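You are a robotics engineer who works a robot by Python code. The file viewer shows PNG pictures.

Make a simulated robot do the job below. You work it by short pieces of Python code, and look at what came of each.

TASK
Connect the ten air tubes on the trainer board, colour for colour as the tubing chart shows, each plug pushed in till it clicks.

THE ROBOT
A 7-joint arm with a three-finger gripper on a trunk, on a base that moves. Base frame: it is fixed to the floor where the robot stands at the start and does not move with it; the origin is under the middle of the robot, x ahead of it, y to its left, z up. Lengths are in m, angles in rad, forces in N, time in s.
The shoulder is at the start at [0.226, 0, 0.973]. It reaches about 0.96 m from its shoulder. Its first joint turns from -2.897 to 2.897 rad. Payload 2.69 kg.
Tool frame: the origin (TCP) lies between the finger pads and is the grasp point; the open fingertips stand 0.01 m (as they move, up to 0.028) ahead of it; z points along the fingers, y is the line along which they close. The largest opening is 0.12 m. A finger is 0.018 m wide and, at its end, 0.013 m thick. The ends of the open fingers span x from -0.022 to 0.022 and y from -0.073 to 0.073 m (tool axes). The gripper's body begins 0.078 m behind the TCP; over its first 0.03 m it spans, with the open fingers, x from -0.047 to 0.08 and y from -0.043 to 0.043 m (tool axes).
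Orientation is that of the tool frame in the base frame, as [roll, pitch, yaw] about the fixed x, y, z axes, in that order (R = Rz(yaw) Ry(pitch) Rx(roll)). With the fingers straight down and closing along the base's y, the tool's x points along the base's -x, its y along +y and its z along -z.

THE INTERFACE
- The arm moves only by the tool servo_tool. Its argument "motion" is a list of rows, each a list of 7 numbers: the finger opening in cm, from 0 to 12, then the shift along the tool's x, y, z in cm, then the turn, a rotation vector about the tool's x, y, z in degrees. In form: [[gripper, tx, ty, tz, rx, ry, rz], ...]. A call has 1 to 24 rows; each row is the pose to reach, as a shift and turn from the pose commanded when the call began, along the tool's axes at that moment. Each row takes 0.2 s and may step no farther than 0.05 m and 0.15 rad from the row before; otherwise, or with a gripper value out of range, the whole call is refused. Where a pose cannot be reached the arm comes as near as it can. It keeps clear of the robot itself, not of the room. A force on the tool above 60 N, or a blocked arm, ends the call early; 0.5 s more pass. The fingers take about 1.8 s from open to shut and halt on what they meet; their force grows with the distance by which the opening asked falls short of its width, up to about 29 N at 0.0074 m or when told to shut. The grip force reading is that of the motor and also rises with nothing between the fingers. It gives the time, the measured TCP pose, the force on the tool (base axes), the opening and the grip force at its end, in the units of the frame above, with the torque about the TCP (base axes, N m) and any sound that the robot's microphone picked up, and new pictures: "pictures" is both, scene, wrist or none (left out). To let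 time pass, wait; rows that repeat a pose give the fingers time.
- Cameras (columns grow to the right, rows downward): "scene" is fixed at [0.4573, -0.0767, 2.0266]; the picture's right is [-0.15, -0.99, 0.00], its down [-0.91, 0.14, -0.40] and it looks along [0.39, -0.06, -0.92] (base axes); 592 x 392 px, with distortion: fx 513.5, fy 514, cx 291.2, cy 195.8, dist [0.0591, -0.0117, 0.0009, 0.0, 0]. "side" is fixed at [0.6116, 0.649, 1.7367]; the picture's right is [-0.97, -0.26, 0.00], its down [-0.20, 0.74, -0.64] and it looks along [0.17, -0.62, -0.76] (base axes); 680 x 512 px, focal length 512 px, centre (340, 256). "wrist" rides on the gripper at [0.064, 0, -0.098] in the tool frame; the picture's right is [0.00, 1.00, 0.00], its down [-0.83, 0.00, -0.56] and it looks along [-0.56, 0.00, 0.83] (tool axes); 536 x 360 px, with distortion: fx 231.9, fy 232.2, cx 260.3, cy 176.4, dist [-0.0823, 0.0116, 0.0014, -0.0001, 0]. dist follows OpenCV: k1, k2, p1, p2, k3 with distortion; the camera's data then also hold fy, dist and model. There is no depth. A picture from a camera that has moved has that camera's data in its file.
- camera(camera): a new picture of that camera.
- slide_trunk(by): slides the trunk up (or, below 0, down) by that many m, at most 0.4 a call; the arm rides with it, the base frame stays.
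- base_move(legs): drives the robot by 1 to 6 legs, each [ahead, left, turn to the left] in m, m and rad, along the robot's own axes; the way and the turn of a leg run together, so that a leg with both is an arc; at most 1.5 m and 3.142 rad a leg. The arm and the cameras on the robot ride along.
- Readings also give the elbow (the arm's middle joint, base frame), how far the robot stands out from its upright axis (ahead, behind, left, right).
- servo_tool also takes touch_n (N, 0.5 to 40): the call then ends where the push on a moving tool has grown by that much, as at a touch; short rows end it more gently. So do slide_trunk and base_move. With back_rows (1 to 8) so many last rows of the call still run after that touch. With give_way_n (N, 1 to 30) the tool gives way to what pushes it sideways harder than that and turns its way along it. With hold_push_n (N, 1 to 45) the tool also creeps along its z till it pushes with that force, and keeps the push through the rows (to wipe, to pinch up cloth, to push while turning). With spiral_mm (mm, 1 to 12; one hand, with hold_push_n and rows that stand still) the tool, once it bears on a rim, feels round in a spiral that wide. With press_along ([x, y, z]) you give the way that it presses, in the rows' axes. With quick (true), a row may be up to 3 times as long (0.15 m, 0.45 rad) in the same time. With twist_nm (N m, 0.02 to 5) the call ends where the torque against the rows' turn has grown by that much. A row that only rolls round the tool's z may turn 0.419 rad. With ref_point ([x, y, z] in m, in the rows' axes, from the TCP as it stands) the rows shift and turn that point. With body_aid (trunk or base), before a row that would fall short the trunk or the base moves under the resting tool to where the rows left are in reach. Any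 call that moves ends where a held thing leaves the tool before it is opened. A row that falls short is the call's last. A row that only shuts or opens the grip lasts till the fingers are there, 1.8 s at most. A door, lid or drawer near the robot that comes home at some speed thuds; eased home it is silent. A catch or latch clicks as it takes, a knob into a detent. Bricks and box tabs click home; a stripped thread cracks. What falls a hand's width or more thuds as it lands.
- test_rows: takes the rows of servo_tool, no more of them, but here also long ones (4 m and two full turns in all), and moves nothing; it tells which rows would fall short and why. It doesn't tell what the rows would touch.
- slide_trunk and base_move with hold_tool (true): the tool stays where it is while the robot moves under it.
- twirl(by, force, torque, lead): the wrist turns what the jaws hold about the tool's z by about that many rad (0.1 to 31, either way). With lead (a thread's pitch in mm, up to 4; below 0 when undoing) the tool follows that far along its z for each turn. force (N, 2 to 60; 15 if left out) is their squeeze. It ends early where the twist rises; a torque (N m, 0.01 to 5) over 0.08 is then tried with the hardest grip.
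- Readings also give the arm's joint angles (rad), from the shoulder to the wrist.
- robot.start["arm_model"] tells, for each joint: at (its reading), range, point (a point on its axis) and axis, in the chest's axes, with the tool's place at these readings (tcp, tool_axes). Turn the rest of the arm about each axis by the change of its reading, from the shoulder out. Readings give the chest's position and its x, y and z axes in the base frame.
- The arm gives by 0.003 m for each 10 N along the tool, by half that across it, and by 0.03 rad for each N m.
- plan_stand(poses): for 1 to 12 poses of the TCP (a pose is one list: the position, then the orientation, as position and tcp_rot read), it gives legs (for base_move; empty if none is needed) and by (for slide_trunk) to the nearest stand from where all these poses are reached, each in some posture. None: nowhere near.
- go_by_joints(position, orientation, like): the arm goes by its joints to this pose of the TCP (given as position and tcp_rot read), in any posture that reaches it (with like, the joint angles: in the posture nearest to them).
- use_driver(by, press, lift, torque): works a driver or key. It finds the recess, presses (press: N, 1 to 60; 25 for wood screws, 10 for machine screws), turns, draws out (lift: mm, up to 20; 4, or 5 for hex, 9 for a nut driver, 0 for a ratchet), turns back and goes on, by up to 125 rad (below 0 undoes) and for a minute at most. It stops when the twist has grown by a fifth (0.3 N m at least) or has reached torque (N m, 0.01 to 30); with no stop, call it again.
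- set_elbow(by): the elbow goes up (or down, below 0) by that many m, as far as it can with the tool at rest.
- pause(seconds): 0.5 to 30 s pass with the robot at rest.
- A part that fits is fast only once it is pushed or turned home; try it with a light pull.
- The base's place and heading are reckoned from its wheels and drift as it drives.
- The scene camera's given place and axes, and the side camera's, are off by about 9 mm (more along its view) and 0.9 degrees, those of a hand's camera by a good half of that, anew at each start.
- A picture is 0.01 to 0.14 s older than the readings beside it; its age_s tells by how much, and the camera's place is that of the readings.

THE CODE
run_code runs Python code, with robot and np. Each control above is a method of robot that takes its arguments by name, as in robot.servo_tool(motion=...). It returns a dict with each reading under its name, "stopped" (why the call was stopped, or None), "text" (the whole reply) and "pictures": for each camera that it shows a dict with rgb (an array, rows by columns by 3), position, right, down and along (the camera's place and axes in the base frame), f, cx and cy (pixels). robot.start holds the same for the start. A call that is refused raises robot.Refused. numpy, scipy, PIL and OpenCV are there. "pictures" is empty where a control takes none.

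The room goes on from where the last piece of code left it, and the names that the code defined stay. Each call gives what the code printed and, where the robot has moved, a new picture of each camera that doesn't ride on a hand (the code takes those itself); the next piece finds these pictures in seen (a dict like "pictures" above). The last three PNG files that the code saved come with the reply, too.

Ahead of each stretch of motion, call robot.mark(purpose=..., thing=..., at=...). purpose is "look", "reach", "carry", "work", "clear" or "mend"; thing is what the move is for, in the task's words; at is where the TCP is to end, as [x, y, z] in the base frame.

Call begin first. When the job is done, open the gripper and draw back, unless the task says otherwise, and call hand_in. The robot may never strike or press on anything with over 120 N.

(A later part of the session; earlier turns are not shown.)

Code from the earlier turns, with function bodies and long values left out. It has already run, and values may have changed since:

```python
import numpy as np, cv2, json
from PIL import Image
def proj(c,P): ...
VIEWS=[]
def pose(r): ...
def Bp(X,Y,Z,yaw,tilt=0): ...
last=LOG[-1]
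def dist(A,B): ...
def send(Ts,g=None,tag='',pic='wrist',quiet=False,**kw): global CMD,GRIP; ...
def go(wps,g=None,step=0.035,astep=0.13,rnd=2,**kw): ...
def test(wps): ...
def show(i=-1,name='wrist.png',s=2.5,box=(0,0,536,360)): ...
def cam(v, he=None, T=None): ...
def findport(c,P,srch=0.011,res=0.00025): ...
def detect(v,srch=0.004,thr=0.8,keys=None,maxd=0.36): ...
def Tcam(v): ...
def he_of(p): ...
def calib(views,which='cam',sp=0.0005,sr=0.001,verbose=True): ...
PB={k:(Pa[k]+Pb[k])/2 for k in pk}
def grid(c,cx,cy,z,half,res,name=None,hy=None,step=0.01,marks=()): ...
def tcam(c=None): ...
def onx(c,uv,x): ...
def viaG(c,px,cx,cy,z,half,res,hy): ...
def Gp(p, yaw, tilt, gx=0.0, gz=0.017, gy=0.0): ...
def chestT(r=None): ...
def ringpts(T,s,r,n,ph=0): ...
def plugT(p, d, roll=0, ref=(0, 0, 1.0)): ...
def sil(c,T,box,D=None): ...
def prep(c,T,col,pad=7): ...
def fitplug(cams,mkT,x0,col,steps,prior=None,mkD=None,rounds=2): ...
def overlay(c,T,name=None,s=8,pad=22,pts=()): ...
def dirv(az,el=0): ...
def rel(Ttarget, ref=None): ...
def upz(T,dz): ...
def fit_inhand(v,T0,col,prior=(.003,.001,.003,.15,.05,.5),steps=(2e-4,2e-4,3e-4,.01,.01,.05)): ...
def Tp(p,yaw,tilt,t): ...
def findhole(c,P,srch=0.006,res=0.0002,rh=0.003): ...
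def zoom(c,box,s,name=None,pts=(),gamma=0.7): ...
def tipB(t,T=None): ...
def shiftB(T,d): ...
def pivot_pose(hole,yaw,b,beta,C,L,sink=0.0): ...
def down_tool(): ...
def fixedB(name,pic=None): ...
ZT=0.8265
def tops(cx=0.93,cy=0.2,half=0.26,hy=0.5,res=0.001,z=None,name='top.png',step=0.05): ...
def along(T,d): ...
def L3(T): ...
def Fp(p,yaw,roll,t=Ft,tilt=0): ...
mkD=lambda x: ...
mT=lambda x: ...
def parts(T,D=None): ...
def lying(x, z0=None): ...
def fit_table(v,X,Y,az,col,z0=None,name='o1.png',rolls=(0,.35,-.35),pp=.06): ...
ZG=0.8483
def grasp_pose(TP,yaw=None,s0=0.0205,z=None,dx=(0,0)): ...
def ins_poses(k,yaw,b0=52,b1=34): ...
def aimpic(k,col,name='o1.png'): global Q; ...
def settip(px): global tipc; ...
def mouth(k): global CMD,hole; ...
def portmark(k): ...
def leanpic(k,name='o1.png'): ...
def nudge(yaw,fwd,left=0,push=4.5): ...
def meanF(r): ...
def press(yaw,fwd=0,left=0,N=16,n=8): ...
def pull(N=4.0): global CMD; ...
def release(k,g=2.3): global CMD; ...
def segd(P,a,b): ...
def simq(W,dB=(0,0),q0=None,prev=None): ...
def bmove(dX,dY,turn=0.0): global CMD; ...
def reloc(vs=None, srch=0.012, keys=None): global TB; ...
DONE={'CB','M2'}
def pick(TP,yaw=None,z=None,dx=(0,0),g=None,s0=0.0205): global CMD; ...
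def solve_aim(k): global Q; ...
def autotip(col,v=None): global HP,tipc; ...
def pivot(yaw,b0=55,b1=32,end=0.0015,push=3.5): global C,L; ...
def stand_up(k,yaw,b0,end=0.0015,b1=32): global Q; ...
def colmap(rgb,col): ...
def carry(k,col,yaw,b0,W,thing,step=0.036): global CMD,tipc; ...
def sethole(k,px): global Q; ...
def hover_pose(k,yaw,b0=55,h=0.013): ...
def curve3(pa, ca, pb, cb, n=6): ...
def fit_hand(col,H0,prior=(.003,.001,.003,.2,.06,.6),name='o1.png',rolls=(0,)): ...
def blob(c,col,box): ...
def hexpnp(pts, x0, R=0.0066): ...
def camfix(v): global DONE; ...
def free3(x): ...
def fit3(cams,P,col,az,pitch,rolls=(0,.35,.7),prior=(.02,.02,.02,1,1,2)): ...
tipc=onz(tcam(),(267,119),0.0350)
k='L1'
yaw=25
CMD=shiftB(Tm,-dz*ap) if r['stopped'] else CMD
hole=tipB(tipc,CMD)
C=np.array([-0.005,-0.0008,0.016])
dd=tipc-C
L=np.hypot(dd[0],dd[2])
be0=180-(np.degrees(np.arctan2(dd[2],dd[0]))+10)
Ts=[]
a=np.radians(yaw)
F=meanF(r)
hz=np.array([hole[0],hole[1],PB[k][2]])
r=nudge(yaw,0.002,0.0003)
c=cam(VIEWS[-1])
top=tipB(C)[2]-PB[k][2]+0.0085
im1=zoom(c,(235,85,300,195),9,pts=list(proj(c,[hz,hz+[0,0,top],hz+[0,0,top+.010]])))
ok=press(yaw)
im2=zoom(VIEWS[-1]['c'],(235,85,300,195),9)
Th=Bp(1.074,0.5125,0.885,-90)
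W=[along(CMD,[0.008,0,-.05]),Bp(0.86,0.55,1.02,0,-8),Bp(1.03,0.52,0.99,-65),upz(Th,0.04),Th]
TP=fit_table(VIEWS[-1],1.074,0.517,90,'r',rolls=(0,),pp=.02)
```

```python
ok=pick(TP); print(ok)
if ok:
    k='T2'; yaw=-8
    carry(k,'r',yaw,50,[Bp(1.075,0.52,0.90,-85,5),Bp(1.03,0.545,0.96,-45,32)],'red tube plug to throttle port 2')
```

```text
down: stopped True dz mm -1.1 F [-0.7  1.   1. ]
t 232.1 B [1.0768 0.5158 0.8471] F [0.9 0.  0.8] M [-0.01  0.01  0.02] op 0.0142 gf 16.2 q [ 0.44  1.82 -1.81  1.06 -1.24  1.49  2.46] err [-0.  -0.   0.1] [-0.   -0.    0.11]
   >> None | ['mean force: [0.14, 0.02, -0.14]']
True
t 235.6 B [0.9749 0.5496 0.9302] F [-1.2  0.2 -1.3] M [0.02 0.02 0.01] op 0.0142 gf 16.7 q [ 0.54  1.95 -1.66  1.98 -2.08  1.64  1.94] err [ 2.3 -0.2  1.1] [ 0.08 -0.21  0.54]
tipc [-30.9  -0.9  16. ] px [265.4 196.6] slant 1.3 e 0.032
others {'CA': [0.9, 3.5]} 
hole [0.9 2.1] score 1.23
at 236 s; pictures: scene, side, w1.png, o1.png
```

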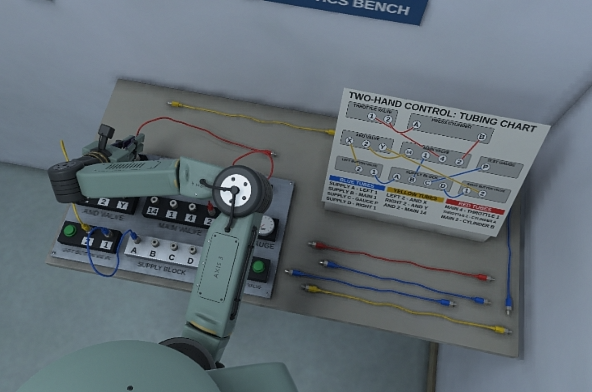

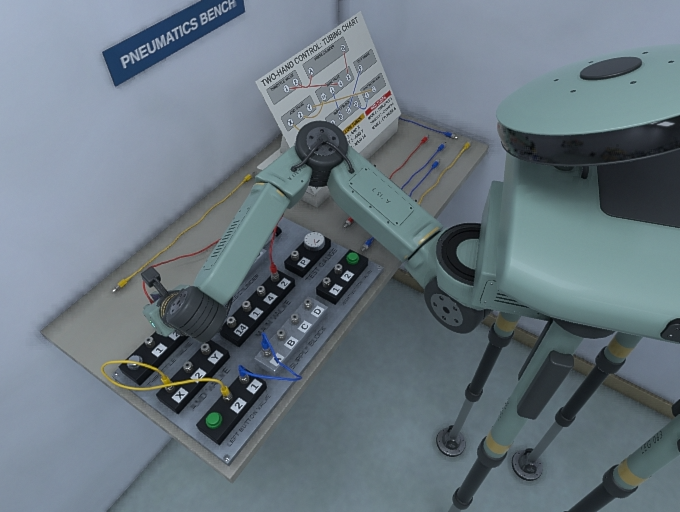

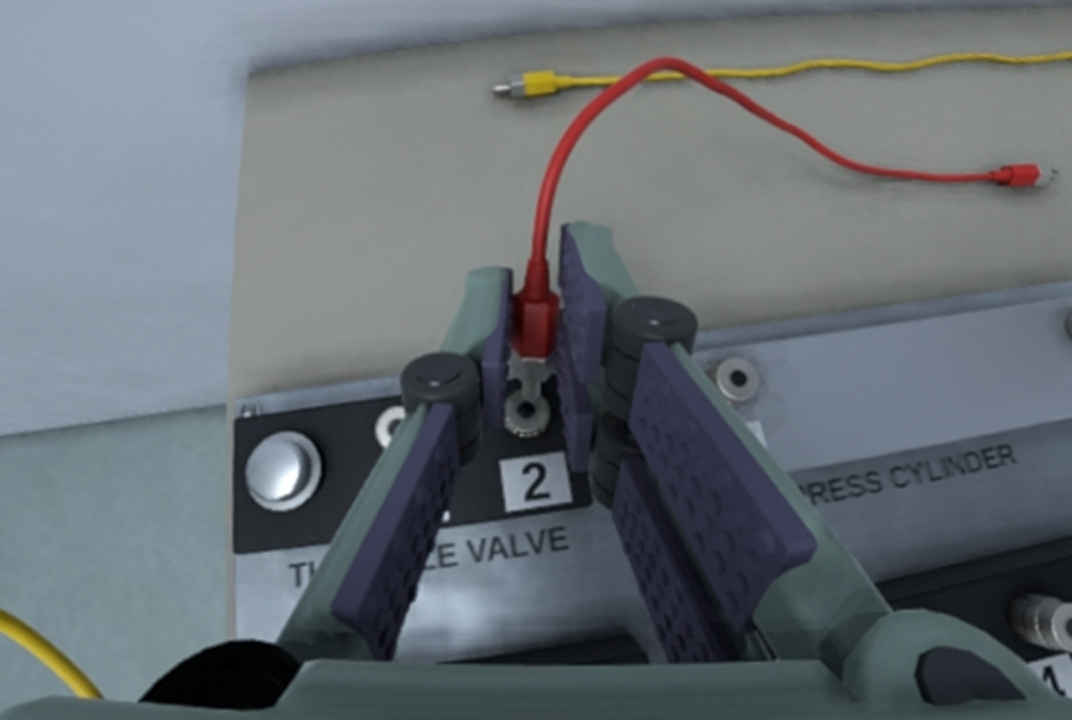

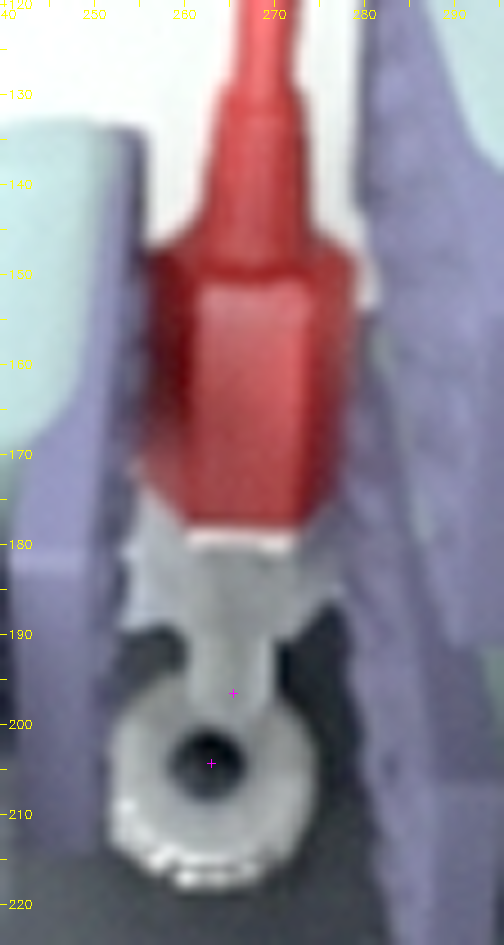

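```python
settip((265.2,196.2))
print(stand_up(k,yaw,50))
```

```text
tipc [-31.   -1.1  16.5]
cam shift [-1.3 -2.   2.5] to go [ -2.3   1.7 -15.9]
mouth: stopped True tip over port top mm 1.1 F [ 0.  -0.1  0.9] []
pivot: F fwd,left,up [0.8 0.7 1.7] op 0.0125 gf 14.3 None []
ports ['T1', 'CA', 'A2', 'AY', 'M1', 'M4'] cam shift [-1.7 -2.2  1.3]
port px, upright top px [[265.0, 162.8], [265.9, 160.3]]
True
at 240 s; pictures: scene, side, o1.png
```

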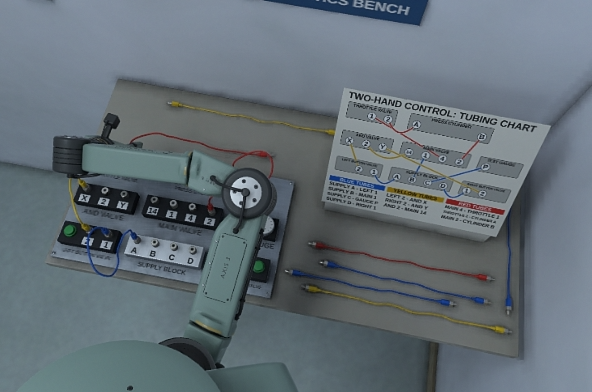

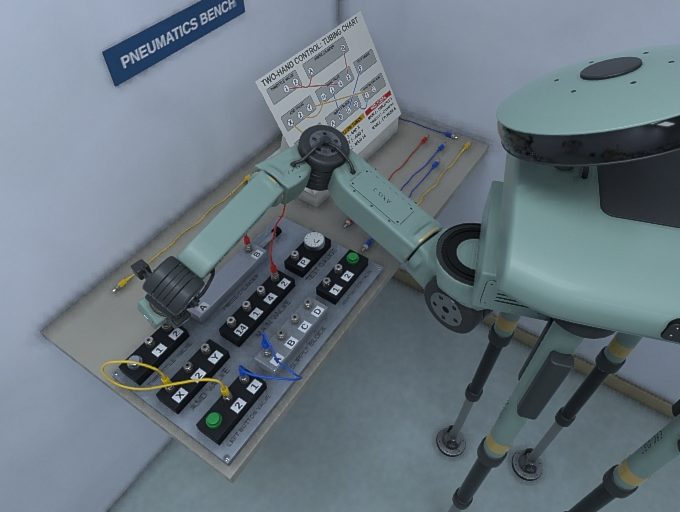

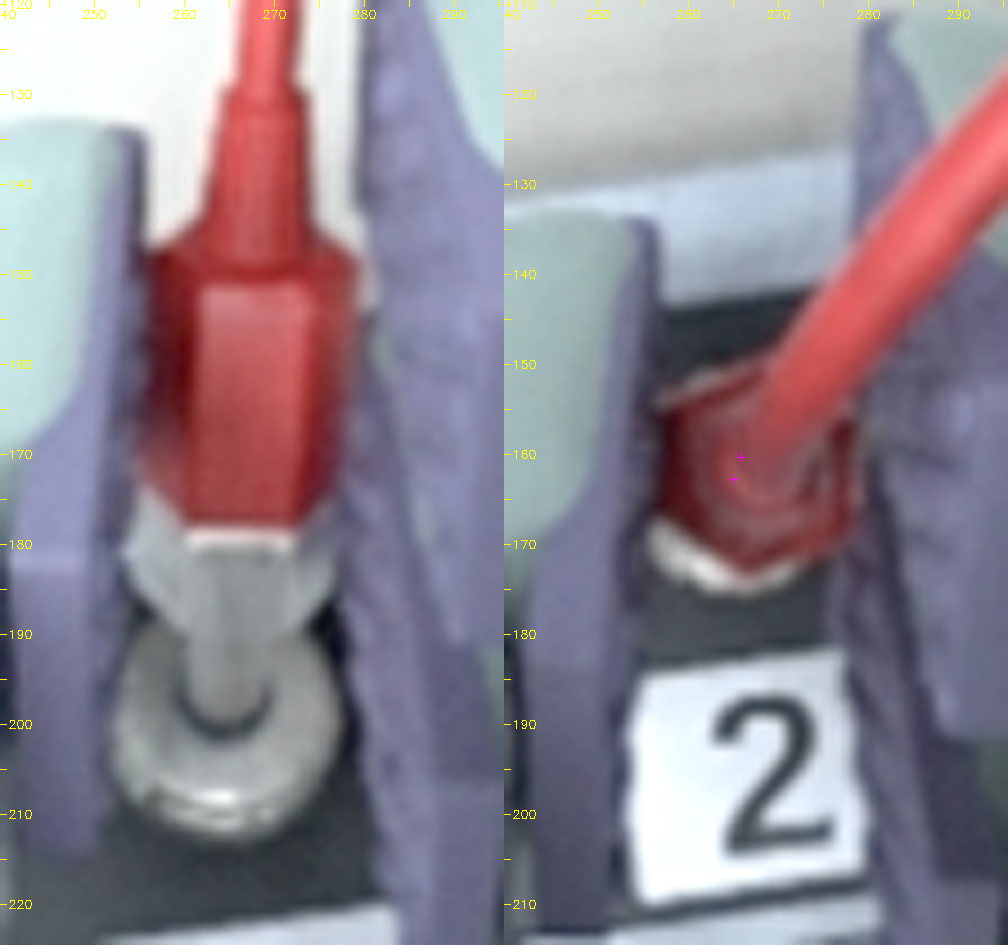

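```python
ok=press(yaw,0,0.0005)
if ok: print(pull())
show(name='w1.png',s=2)
tops(1.0,0.38,0.2,0.3,res=0.0006,z=ZT+0.006,step=0.05)
```

```text
t 243.2 B [0.9603 0.5538 0.9146] F [ 2.  -1.4 16. ] M [-0.08 -0.14 -0.02] op 0.0125 gf 28.9 q [ 0.57  1.88 -1.56  1.86 -1.83  1.61  1.78] err [ 0. -0.  0.] [ 0. -0. -0.]
   >> None | ['mean force: [1.17, -0.67, 13.84]', 'heard: snap']
sank mm 8.4 C over port 15.4
pull F [ 0.7  2.  -1.5] rise mm 0.0 []
False
at 244 s; pictures: scene, side, w1.png, top.png
```

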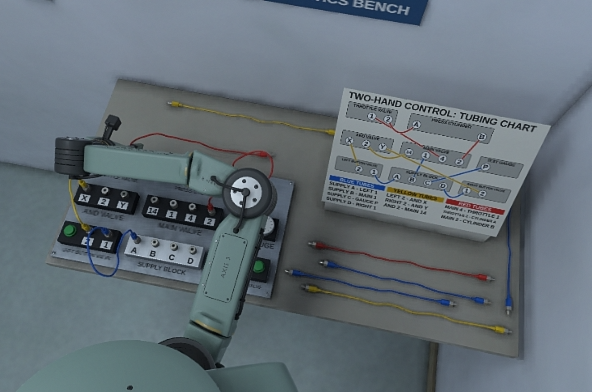

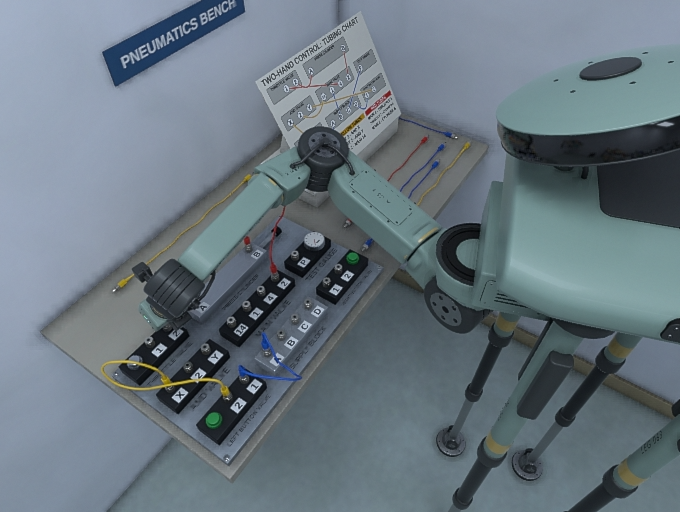

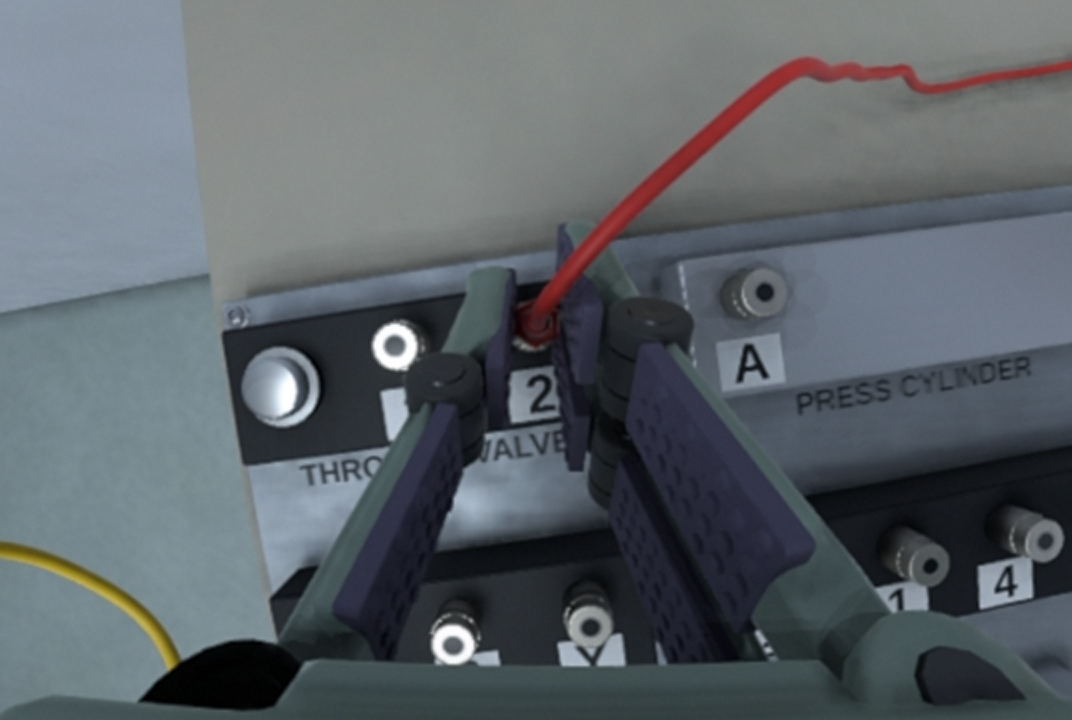

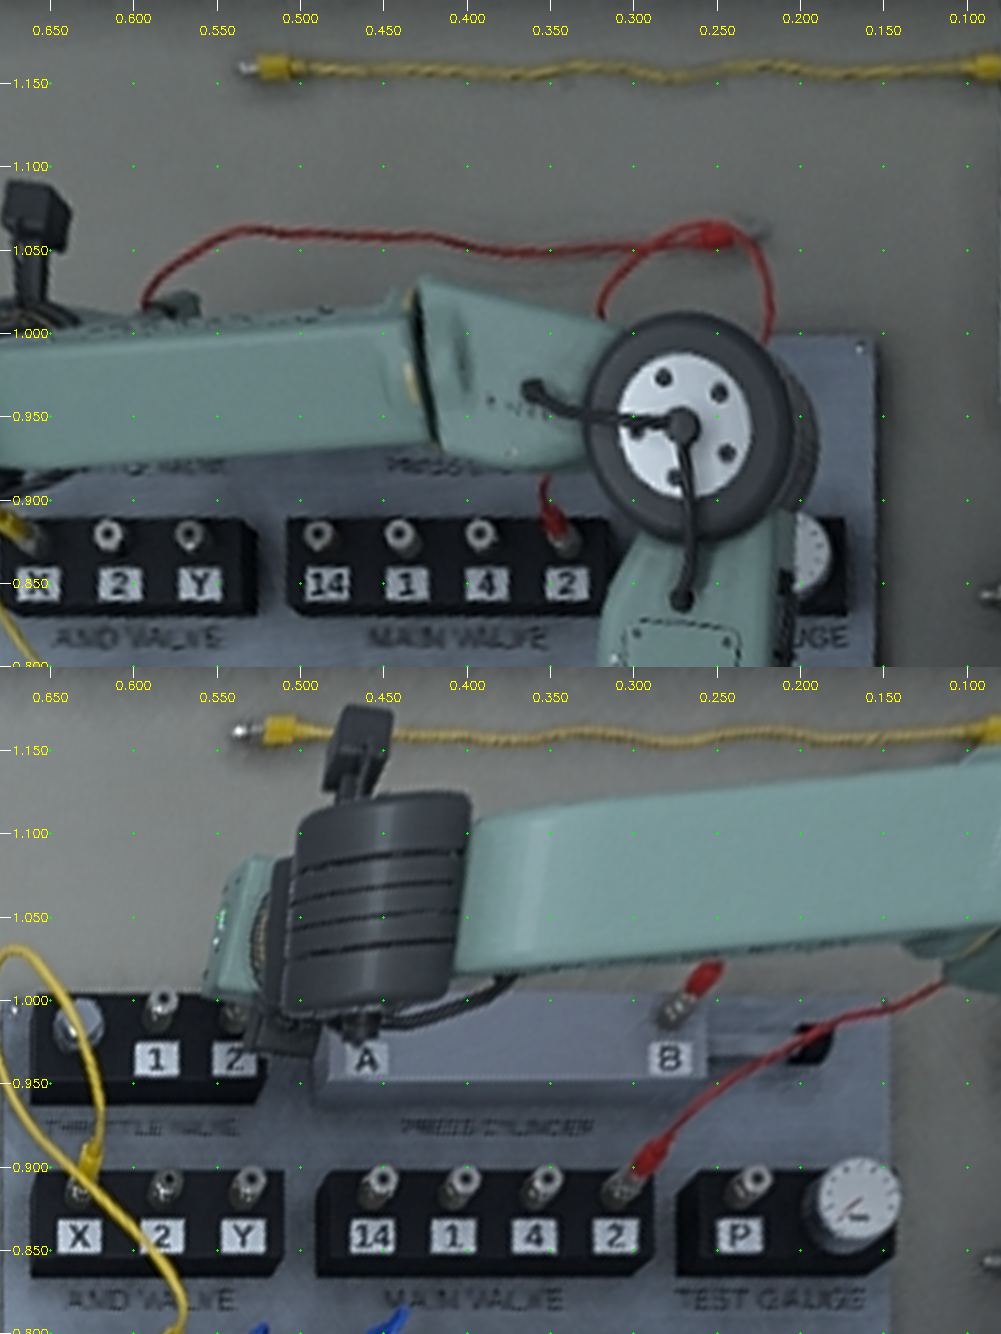

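```python
z0=pose(last)[2,3]; r=send([upz(CMD,0.0014)]*3,tag='pull',quiet=True); F=meanF(r); print(F,(pose(r)[2,3]-z0)*1000); CMD=pose(r)
if F[2]<-2.5:
    DONE.add(k); release(k)
    Th=Bp(1.057,0.2555,0.885,95)
    W=[along(CMD,[-0.008,0,-.05]),Bp(0.95,0.53,1.05,5,20),Bp(1.06,0.36,1.06,65,3),Bp(1.062,0.26,0.97,92),Th]
    simq(W); test(W)
```

```text
[-0.9389  0.6432 -7.37  ] -0.8000000000000229
[ 0.56  1.91 -1.46  1.9  -1.76  1.7   1.81] 0.0 elbow [0.82 0.21 1.15] wrist [0.81 0.57 1.15] chart gap 0.193
[ 0.66  1.96 -1.26  1.67 -1.49  1.74  1.31] 0.0 elbow [0.8  0.18 1.17] wrist [0.87 0.52 1.27] chart gap 0.204
[ 0.8   1.99 -1.4   1.14 -1.22  1.83 -0.36] 0.0 elbow [0.79 0.14 1.17] wrist [1.05 0.35 1.3 ] chart gap 0.206
[ 1.03  1.9  -1.49  1.33 -1.27  1.72 -0.93] 0.0 elbow [0.76 0.06 1.14] wrist [1.06 0.26 1.21] chart gap 0.127
[ 1.07  1.79 -1.57  1.45 -1.35  1.6  -0.94] 0.0 elbow [0.76 0.04 1.1 ] wrist [1.06 0.26 1.12] chart gap 0.108
every row is in reach
at 245 s; pictures: scene, side
```

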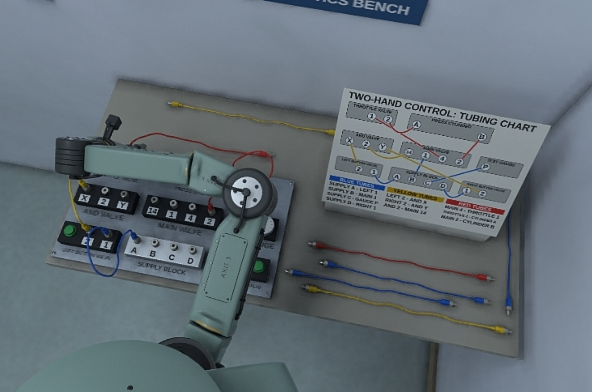

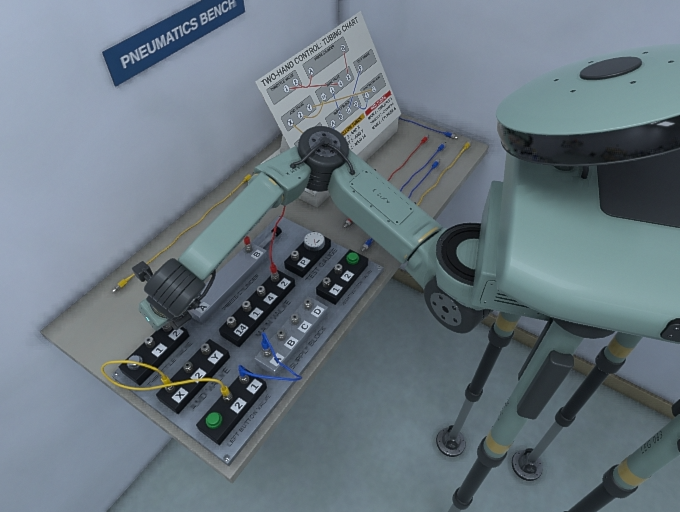

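```python
robot.mark(purpose='reach',thing='red tube, free plug',at=L3(Bp(1.057,0.2555,ZG,95)))
go(W,g=2.1,step=0.042,astep=0.145,tag='hover'); show(name='w1.png',s=2)
TP=fit_table(VIEWS[-1],1.057,0.25,-85,'r',rolls=(0,.35,-.35),pp=.02)
```

```text
t 249.1 B [1.0596 0.2575 0.8844] F [ 0.2  0.6 -0.8] M [-0.01  0.04 -0.04] op 0.0209 gf 0.1 q [ 1.06  1.72 -1.49  1.44 -1.43  1.67 -0.93] err [1.7 2.7 0.6] [ 0.09 -0.23 -0.44]
plug body [1.0662 0.2504] az -80.9 pitch -0.2 roll 3.2 e 0.016 collar [1.0688 0.2346 0.8327]
at 249 s; pictures: scene, side, w1.png, o1.png
```

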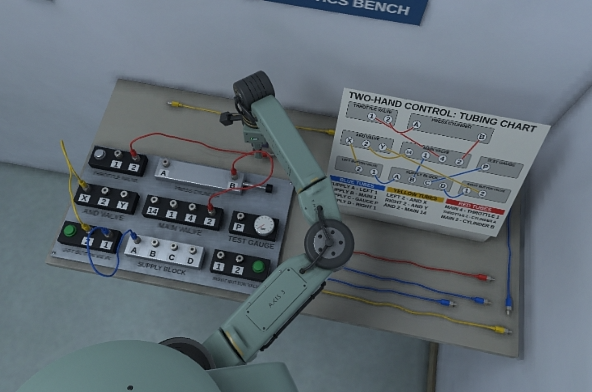

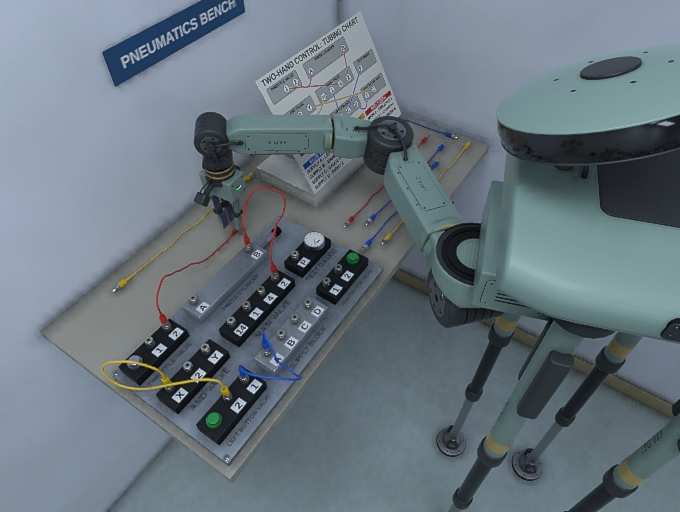

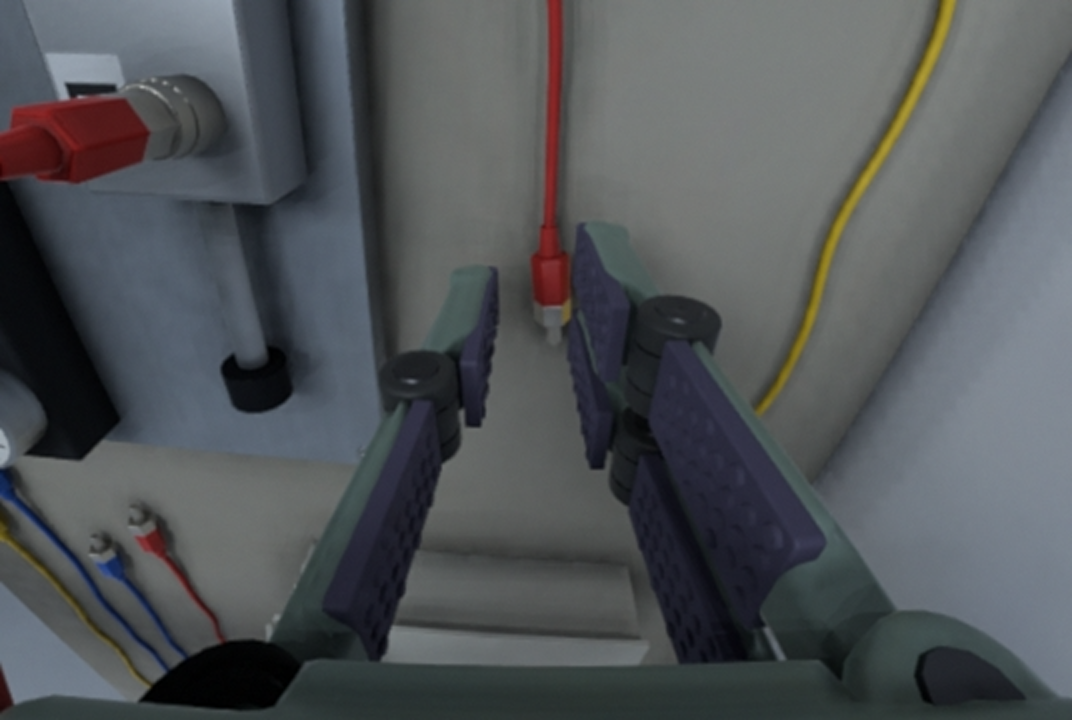

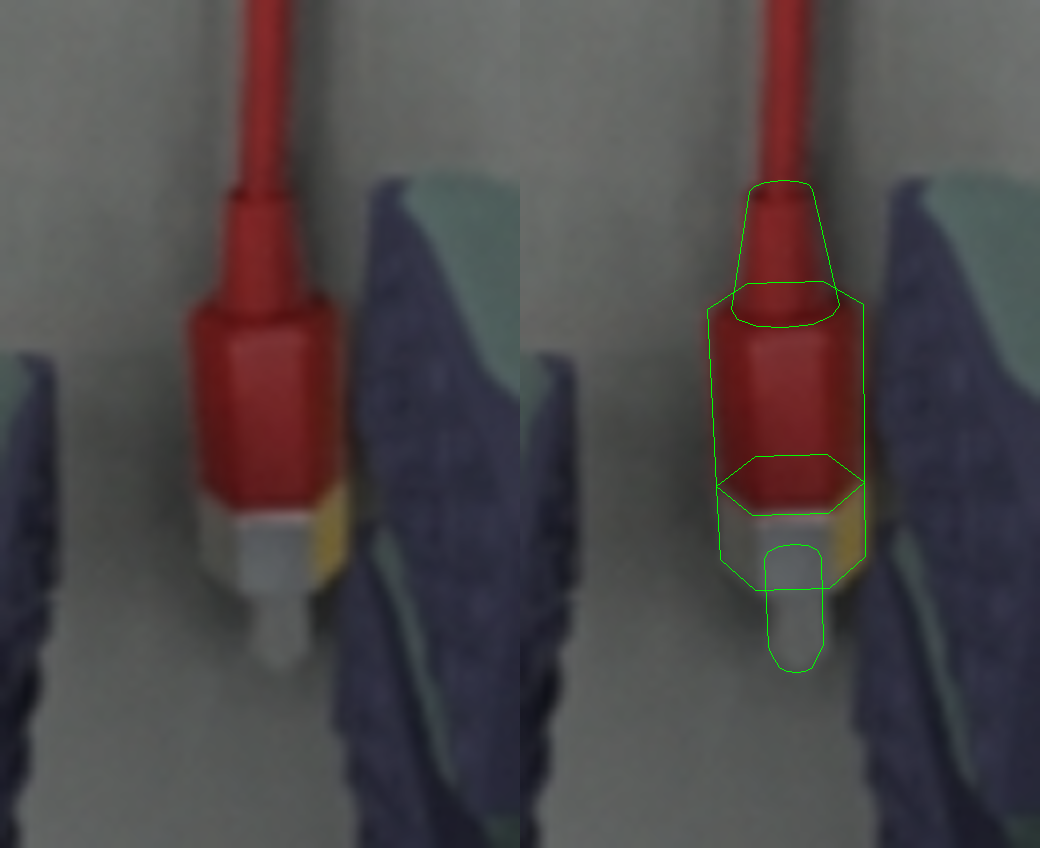

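```python
ok=pick(TP); print(ok)
if ok:
    k='CA'; yaw=5
    carry(k,'r',yaw,50,[Bp(1.068,0.275,0.91,92,0),Bp(1.06,0.39,0.99,50,10),Bp(1.0,0.46,0.985,15,38)],'red tube plug to cylinder port A')
```

```text
down: stopped True dz mm 0.1 F [-0.1  0.6  0.6]
t 253.1 B [1.0622 0.2539 0.8481] F [-0.1  0.4 -0.4] M [-0.01 -0.01 -0.02] op 0.014 gf 14.4 q [ 1.07  1.67 -1.53  1.44 -1.47  1.62 -1.  ] err [-0.2  0.   0.3] [-0.  0. -0.]
   >> None | ['mean force: [-0.17, -0.02, 0.12]']
True
t 256.9 B [0.9746 0.4745 0.9261] F [-0.3 -0.   0.1] M [ 0.   -0.01 -0.03] op 0.014 gf 14.7 q [ 0.89  1.83 -1.54  2.23 -2.22  1.49  1.68] err [-1.2  0.6  3.3] [-0.16  0.19  0.06]
tipc [-30.2  -1.   16. ] px [265.4 195.7] slant 1.2 e 0.046
others {'T1': [-0.3, -0.9]} 
hole [0.3 1.1] score 1.05
at 257 s; pictures: scene, side, w1.png, o1.png
```

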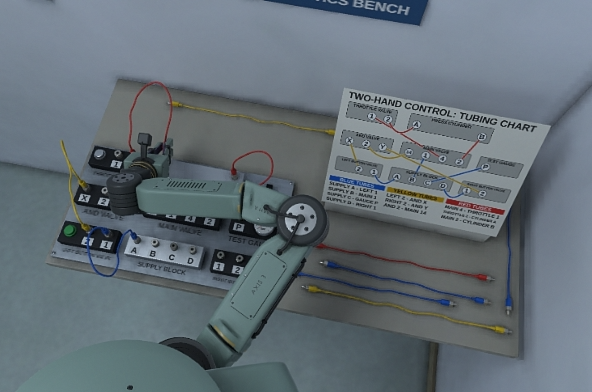

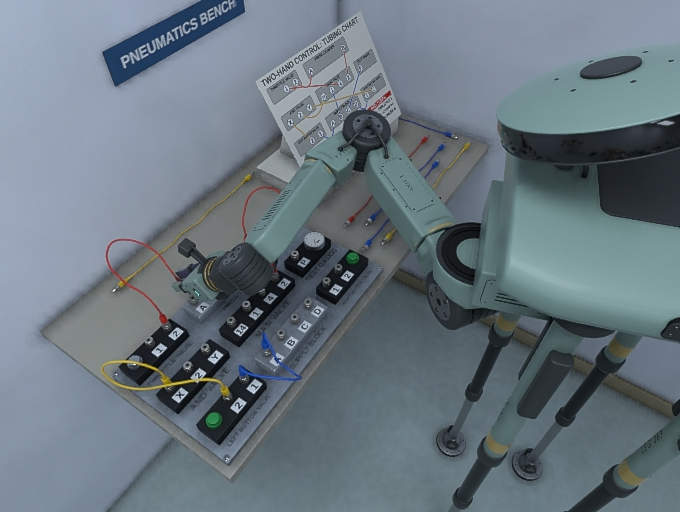

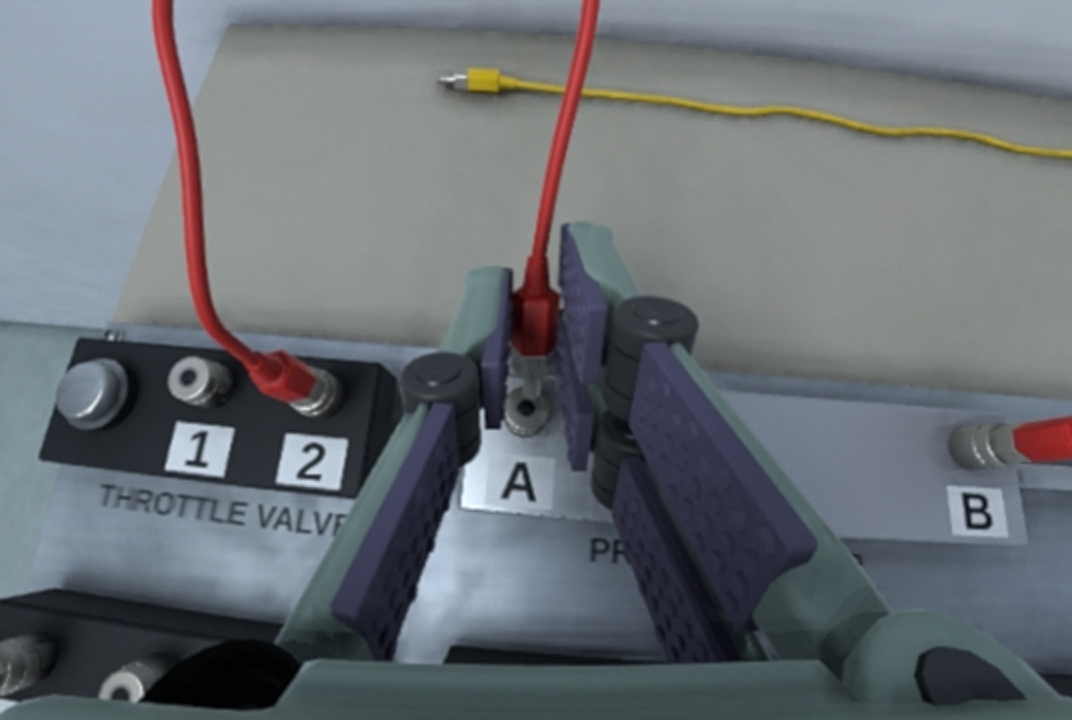

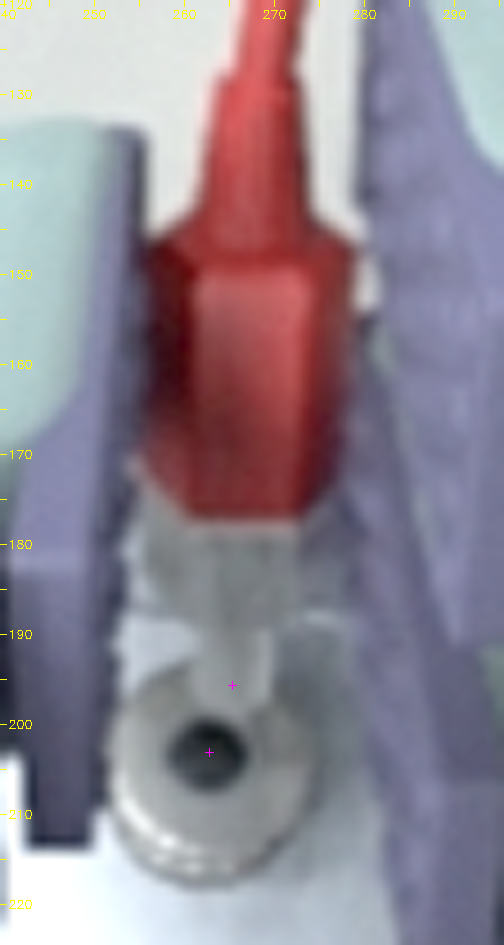

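```python
settip((265.2,195.3)); sethole(k,(262.6,203.3))
print(stand_up(k,yaw,50))
```

```text
tipc [-30.3  -1.1  16.5]
hole [0.2 1.2 0. ]
cam shift [-0.6 -1.2  2.4] to go [ -3.1   1.2 -12.1]
mouth: stopped True tip over port top mm 1.6 F [ 1.4 -0.   0.3] []
pivot: F fwd,left,up [ 2.2 -2.5  2.3] op 0.0123 gf 11.2 None []
ports ['T1', 'A2', 'M14'] cam shift [-1.7 -0.2  1.3]
port px, upright top px [[266.4, 163.7], [267.8, 162.1]]
True
at 262 s; pictures: scene, side, o1.png
```

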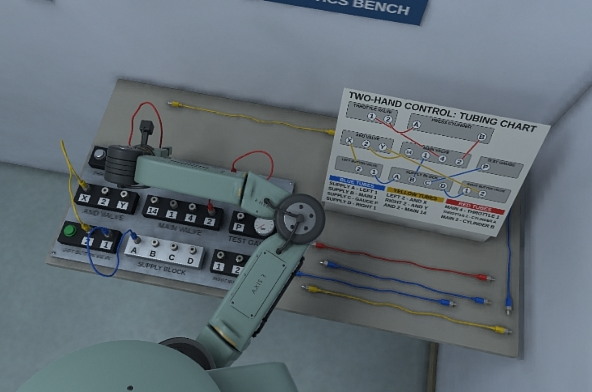

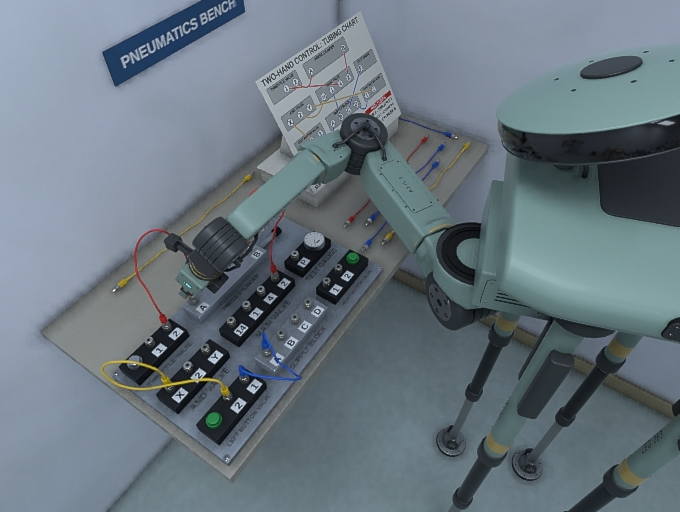

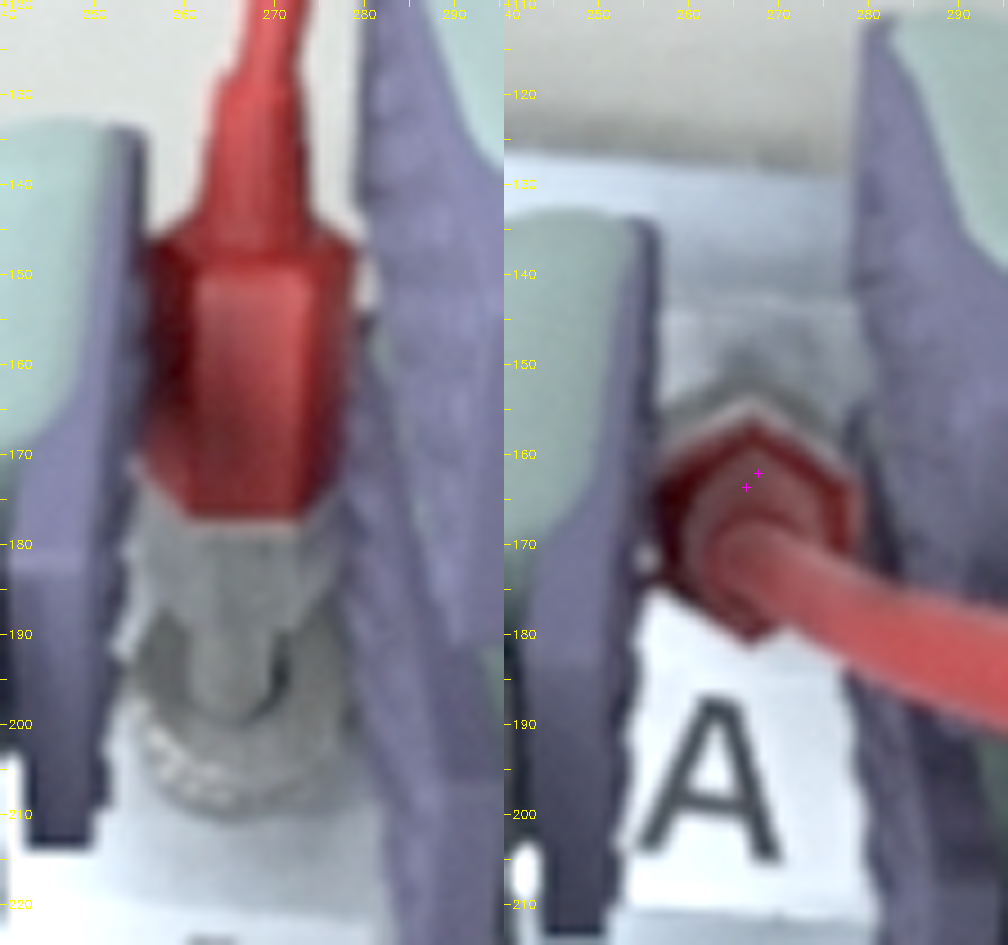

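```python
r=nudge(yaw,0.0025,-0.0005); leanpic(k); show(name='w1.png',s=2)
```

```text
t 263.5 B [0.9628 0.4755 0.9202] F [-2.3 -2.2  4. ] M [-0.08  0.07 -0.02] op 0.0123 gf 11.0 q [ 0.87  1.8  -1.44  2.06 -1.86  1.52  1.48] err [-0. -0.  0.] [ 0. -0. -0.]
   >> None | ['mean force: [-3.17, -1.15, 4.25]']
ports ['T1', 'A2', 'M14'] cam shift [-1.  -0.8  1.5]
port px, upright top px [[266.3, 164.5], [267.6, 163.6]]
at 264 s; pictures: scene, side, o1.png, w1.png
```

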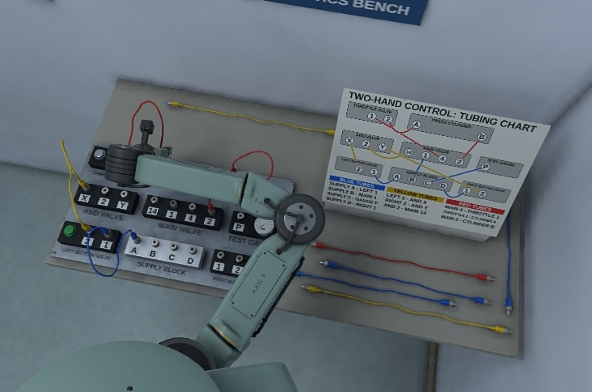

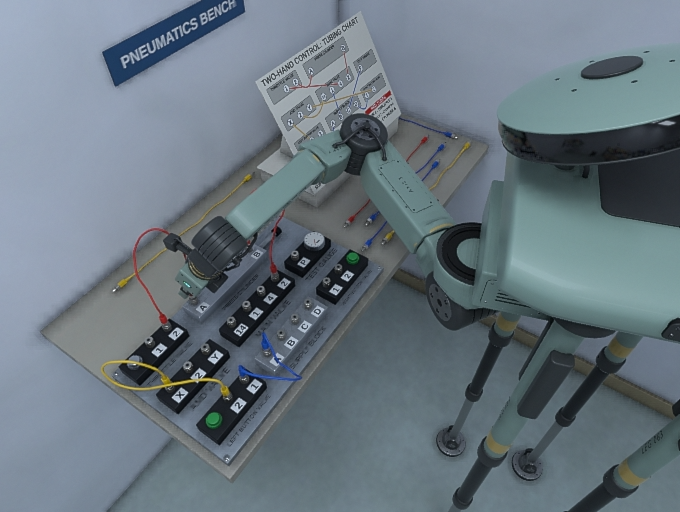

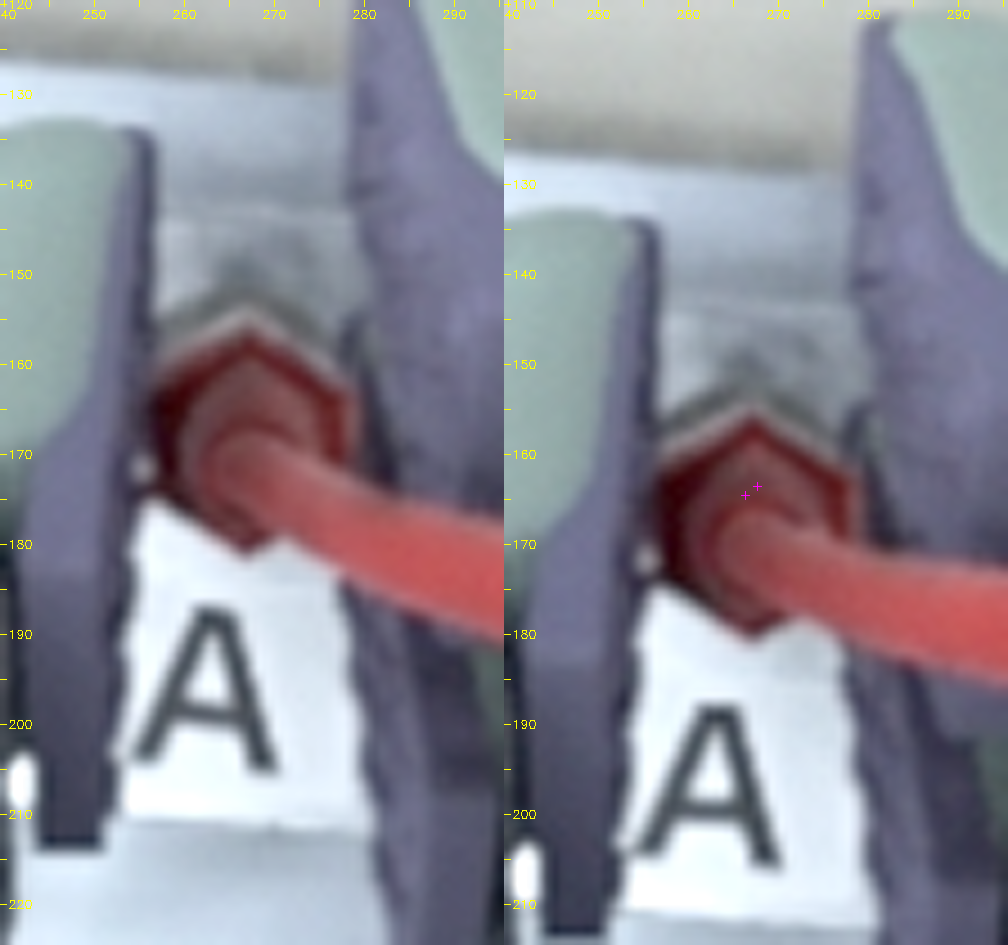

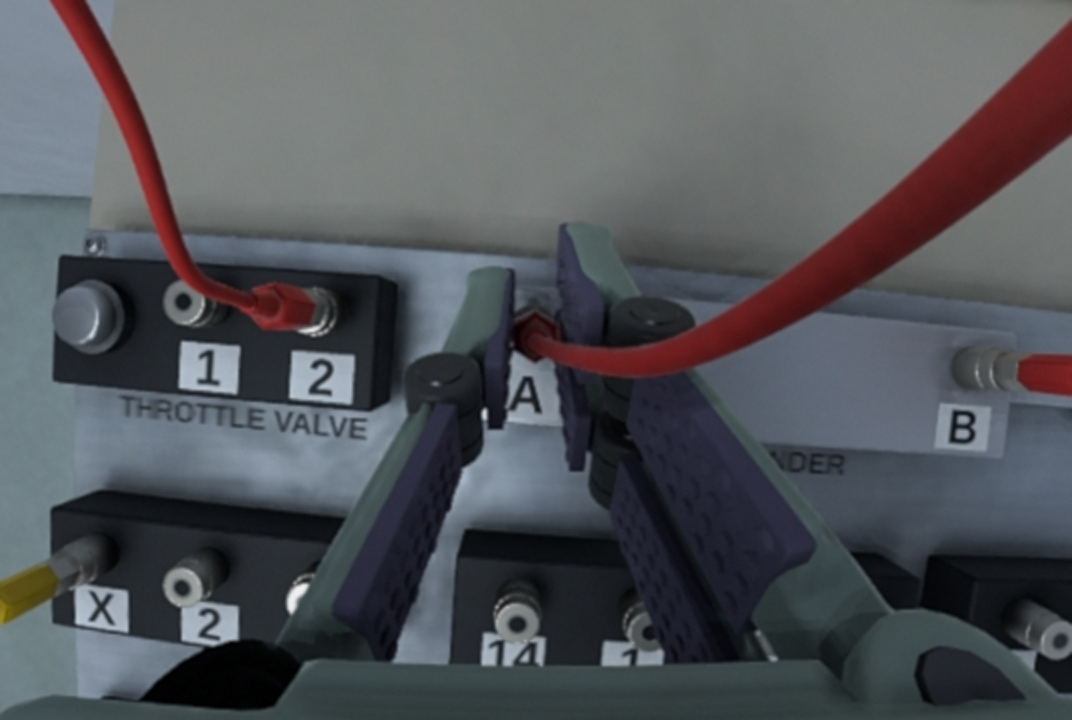

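```python
def pull(N=5.0):
    global CMD
    F=meanF(last)[2]*.3+last['ft_force'][2]*.7; z0=pose(last)[2,3]; d=(F+N)/2200
    r=send([upz(CMD,d*.6)]+[upz(CMD,d)]*3,tag='pull',quiet=True)
    f=meanF(r); rise=pose(r)[2,3]-z0
    print('pull F',np.round(f,1),'rise mm',round(rise*1000,1),[l for l in r['text'].split('\n') if 'heard' in l]); CMD=pose(r); return f[2]<-2.0 and rise<0.003
ok=press(yaw,0,0)
if ok: print(pull())
leanpic(k)
```

```text
t 265.9 B [0.9637 0.4762 0.9141] F [ 0.1 -2.5 12.4] M [-0.05  0.   -0.04] op 0.0123 gf 28.5 q [ 0.87  1.8  -1.46  2.07 -1.87  1.52  1.49] err [ 0. -0.  0.] [-0.  0.  0.]
   >> None | ['mean force: [-1.46, -1.95, 14.25]']
sank mm 6.1 C over port 14.9
ports ['T1', 'A2', 'M14'] cam shift [-1.7 -1.5  2.2]
port px, upright top px [[266.4, 164.9], [267.5, 164.1]]
at 266 s; pictures: scene, side, o1.png
```

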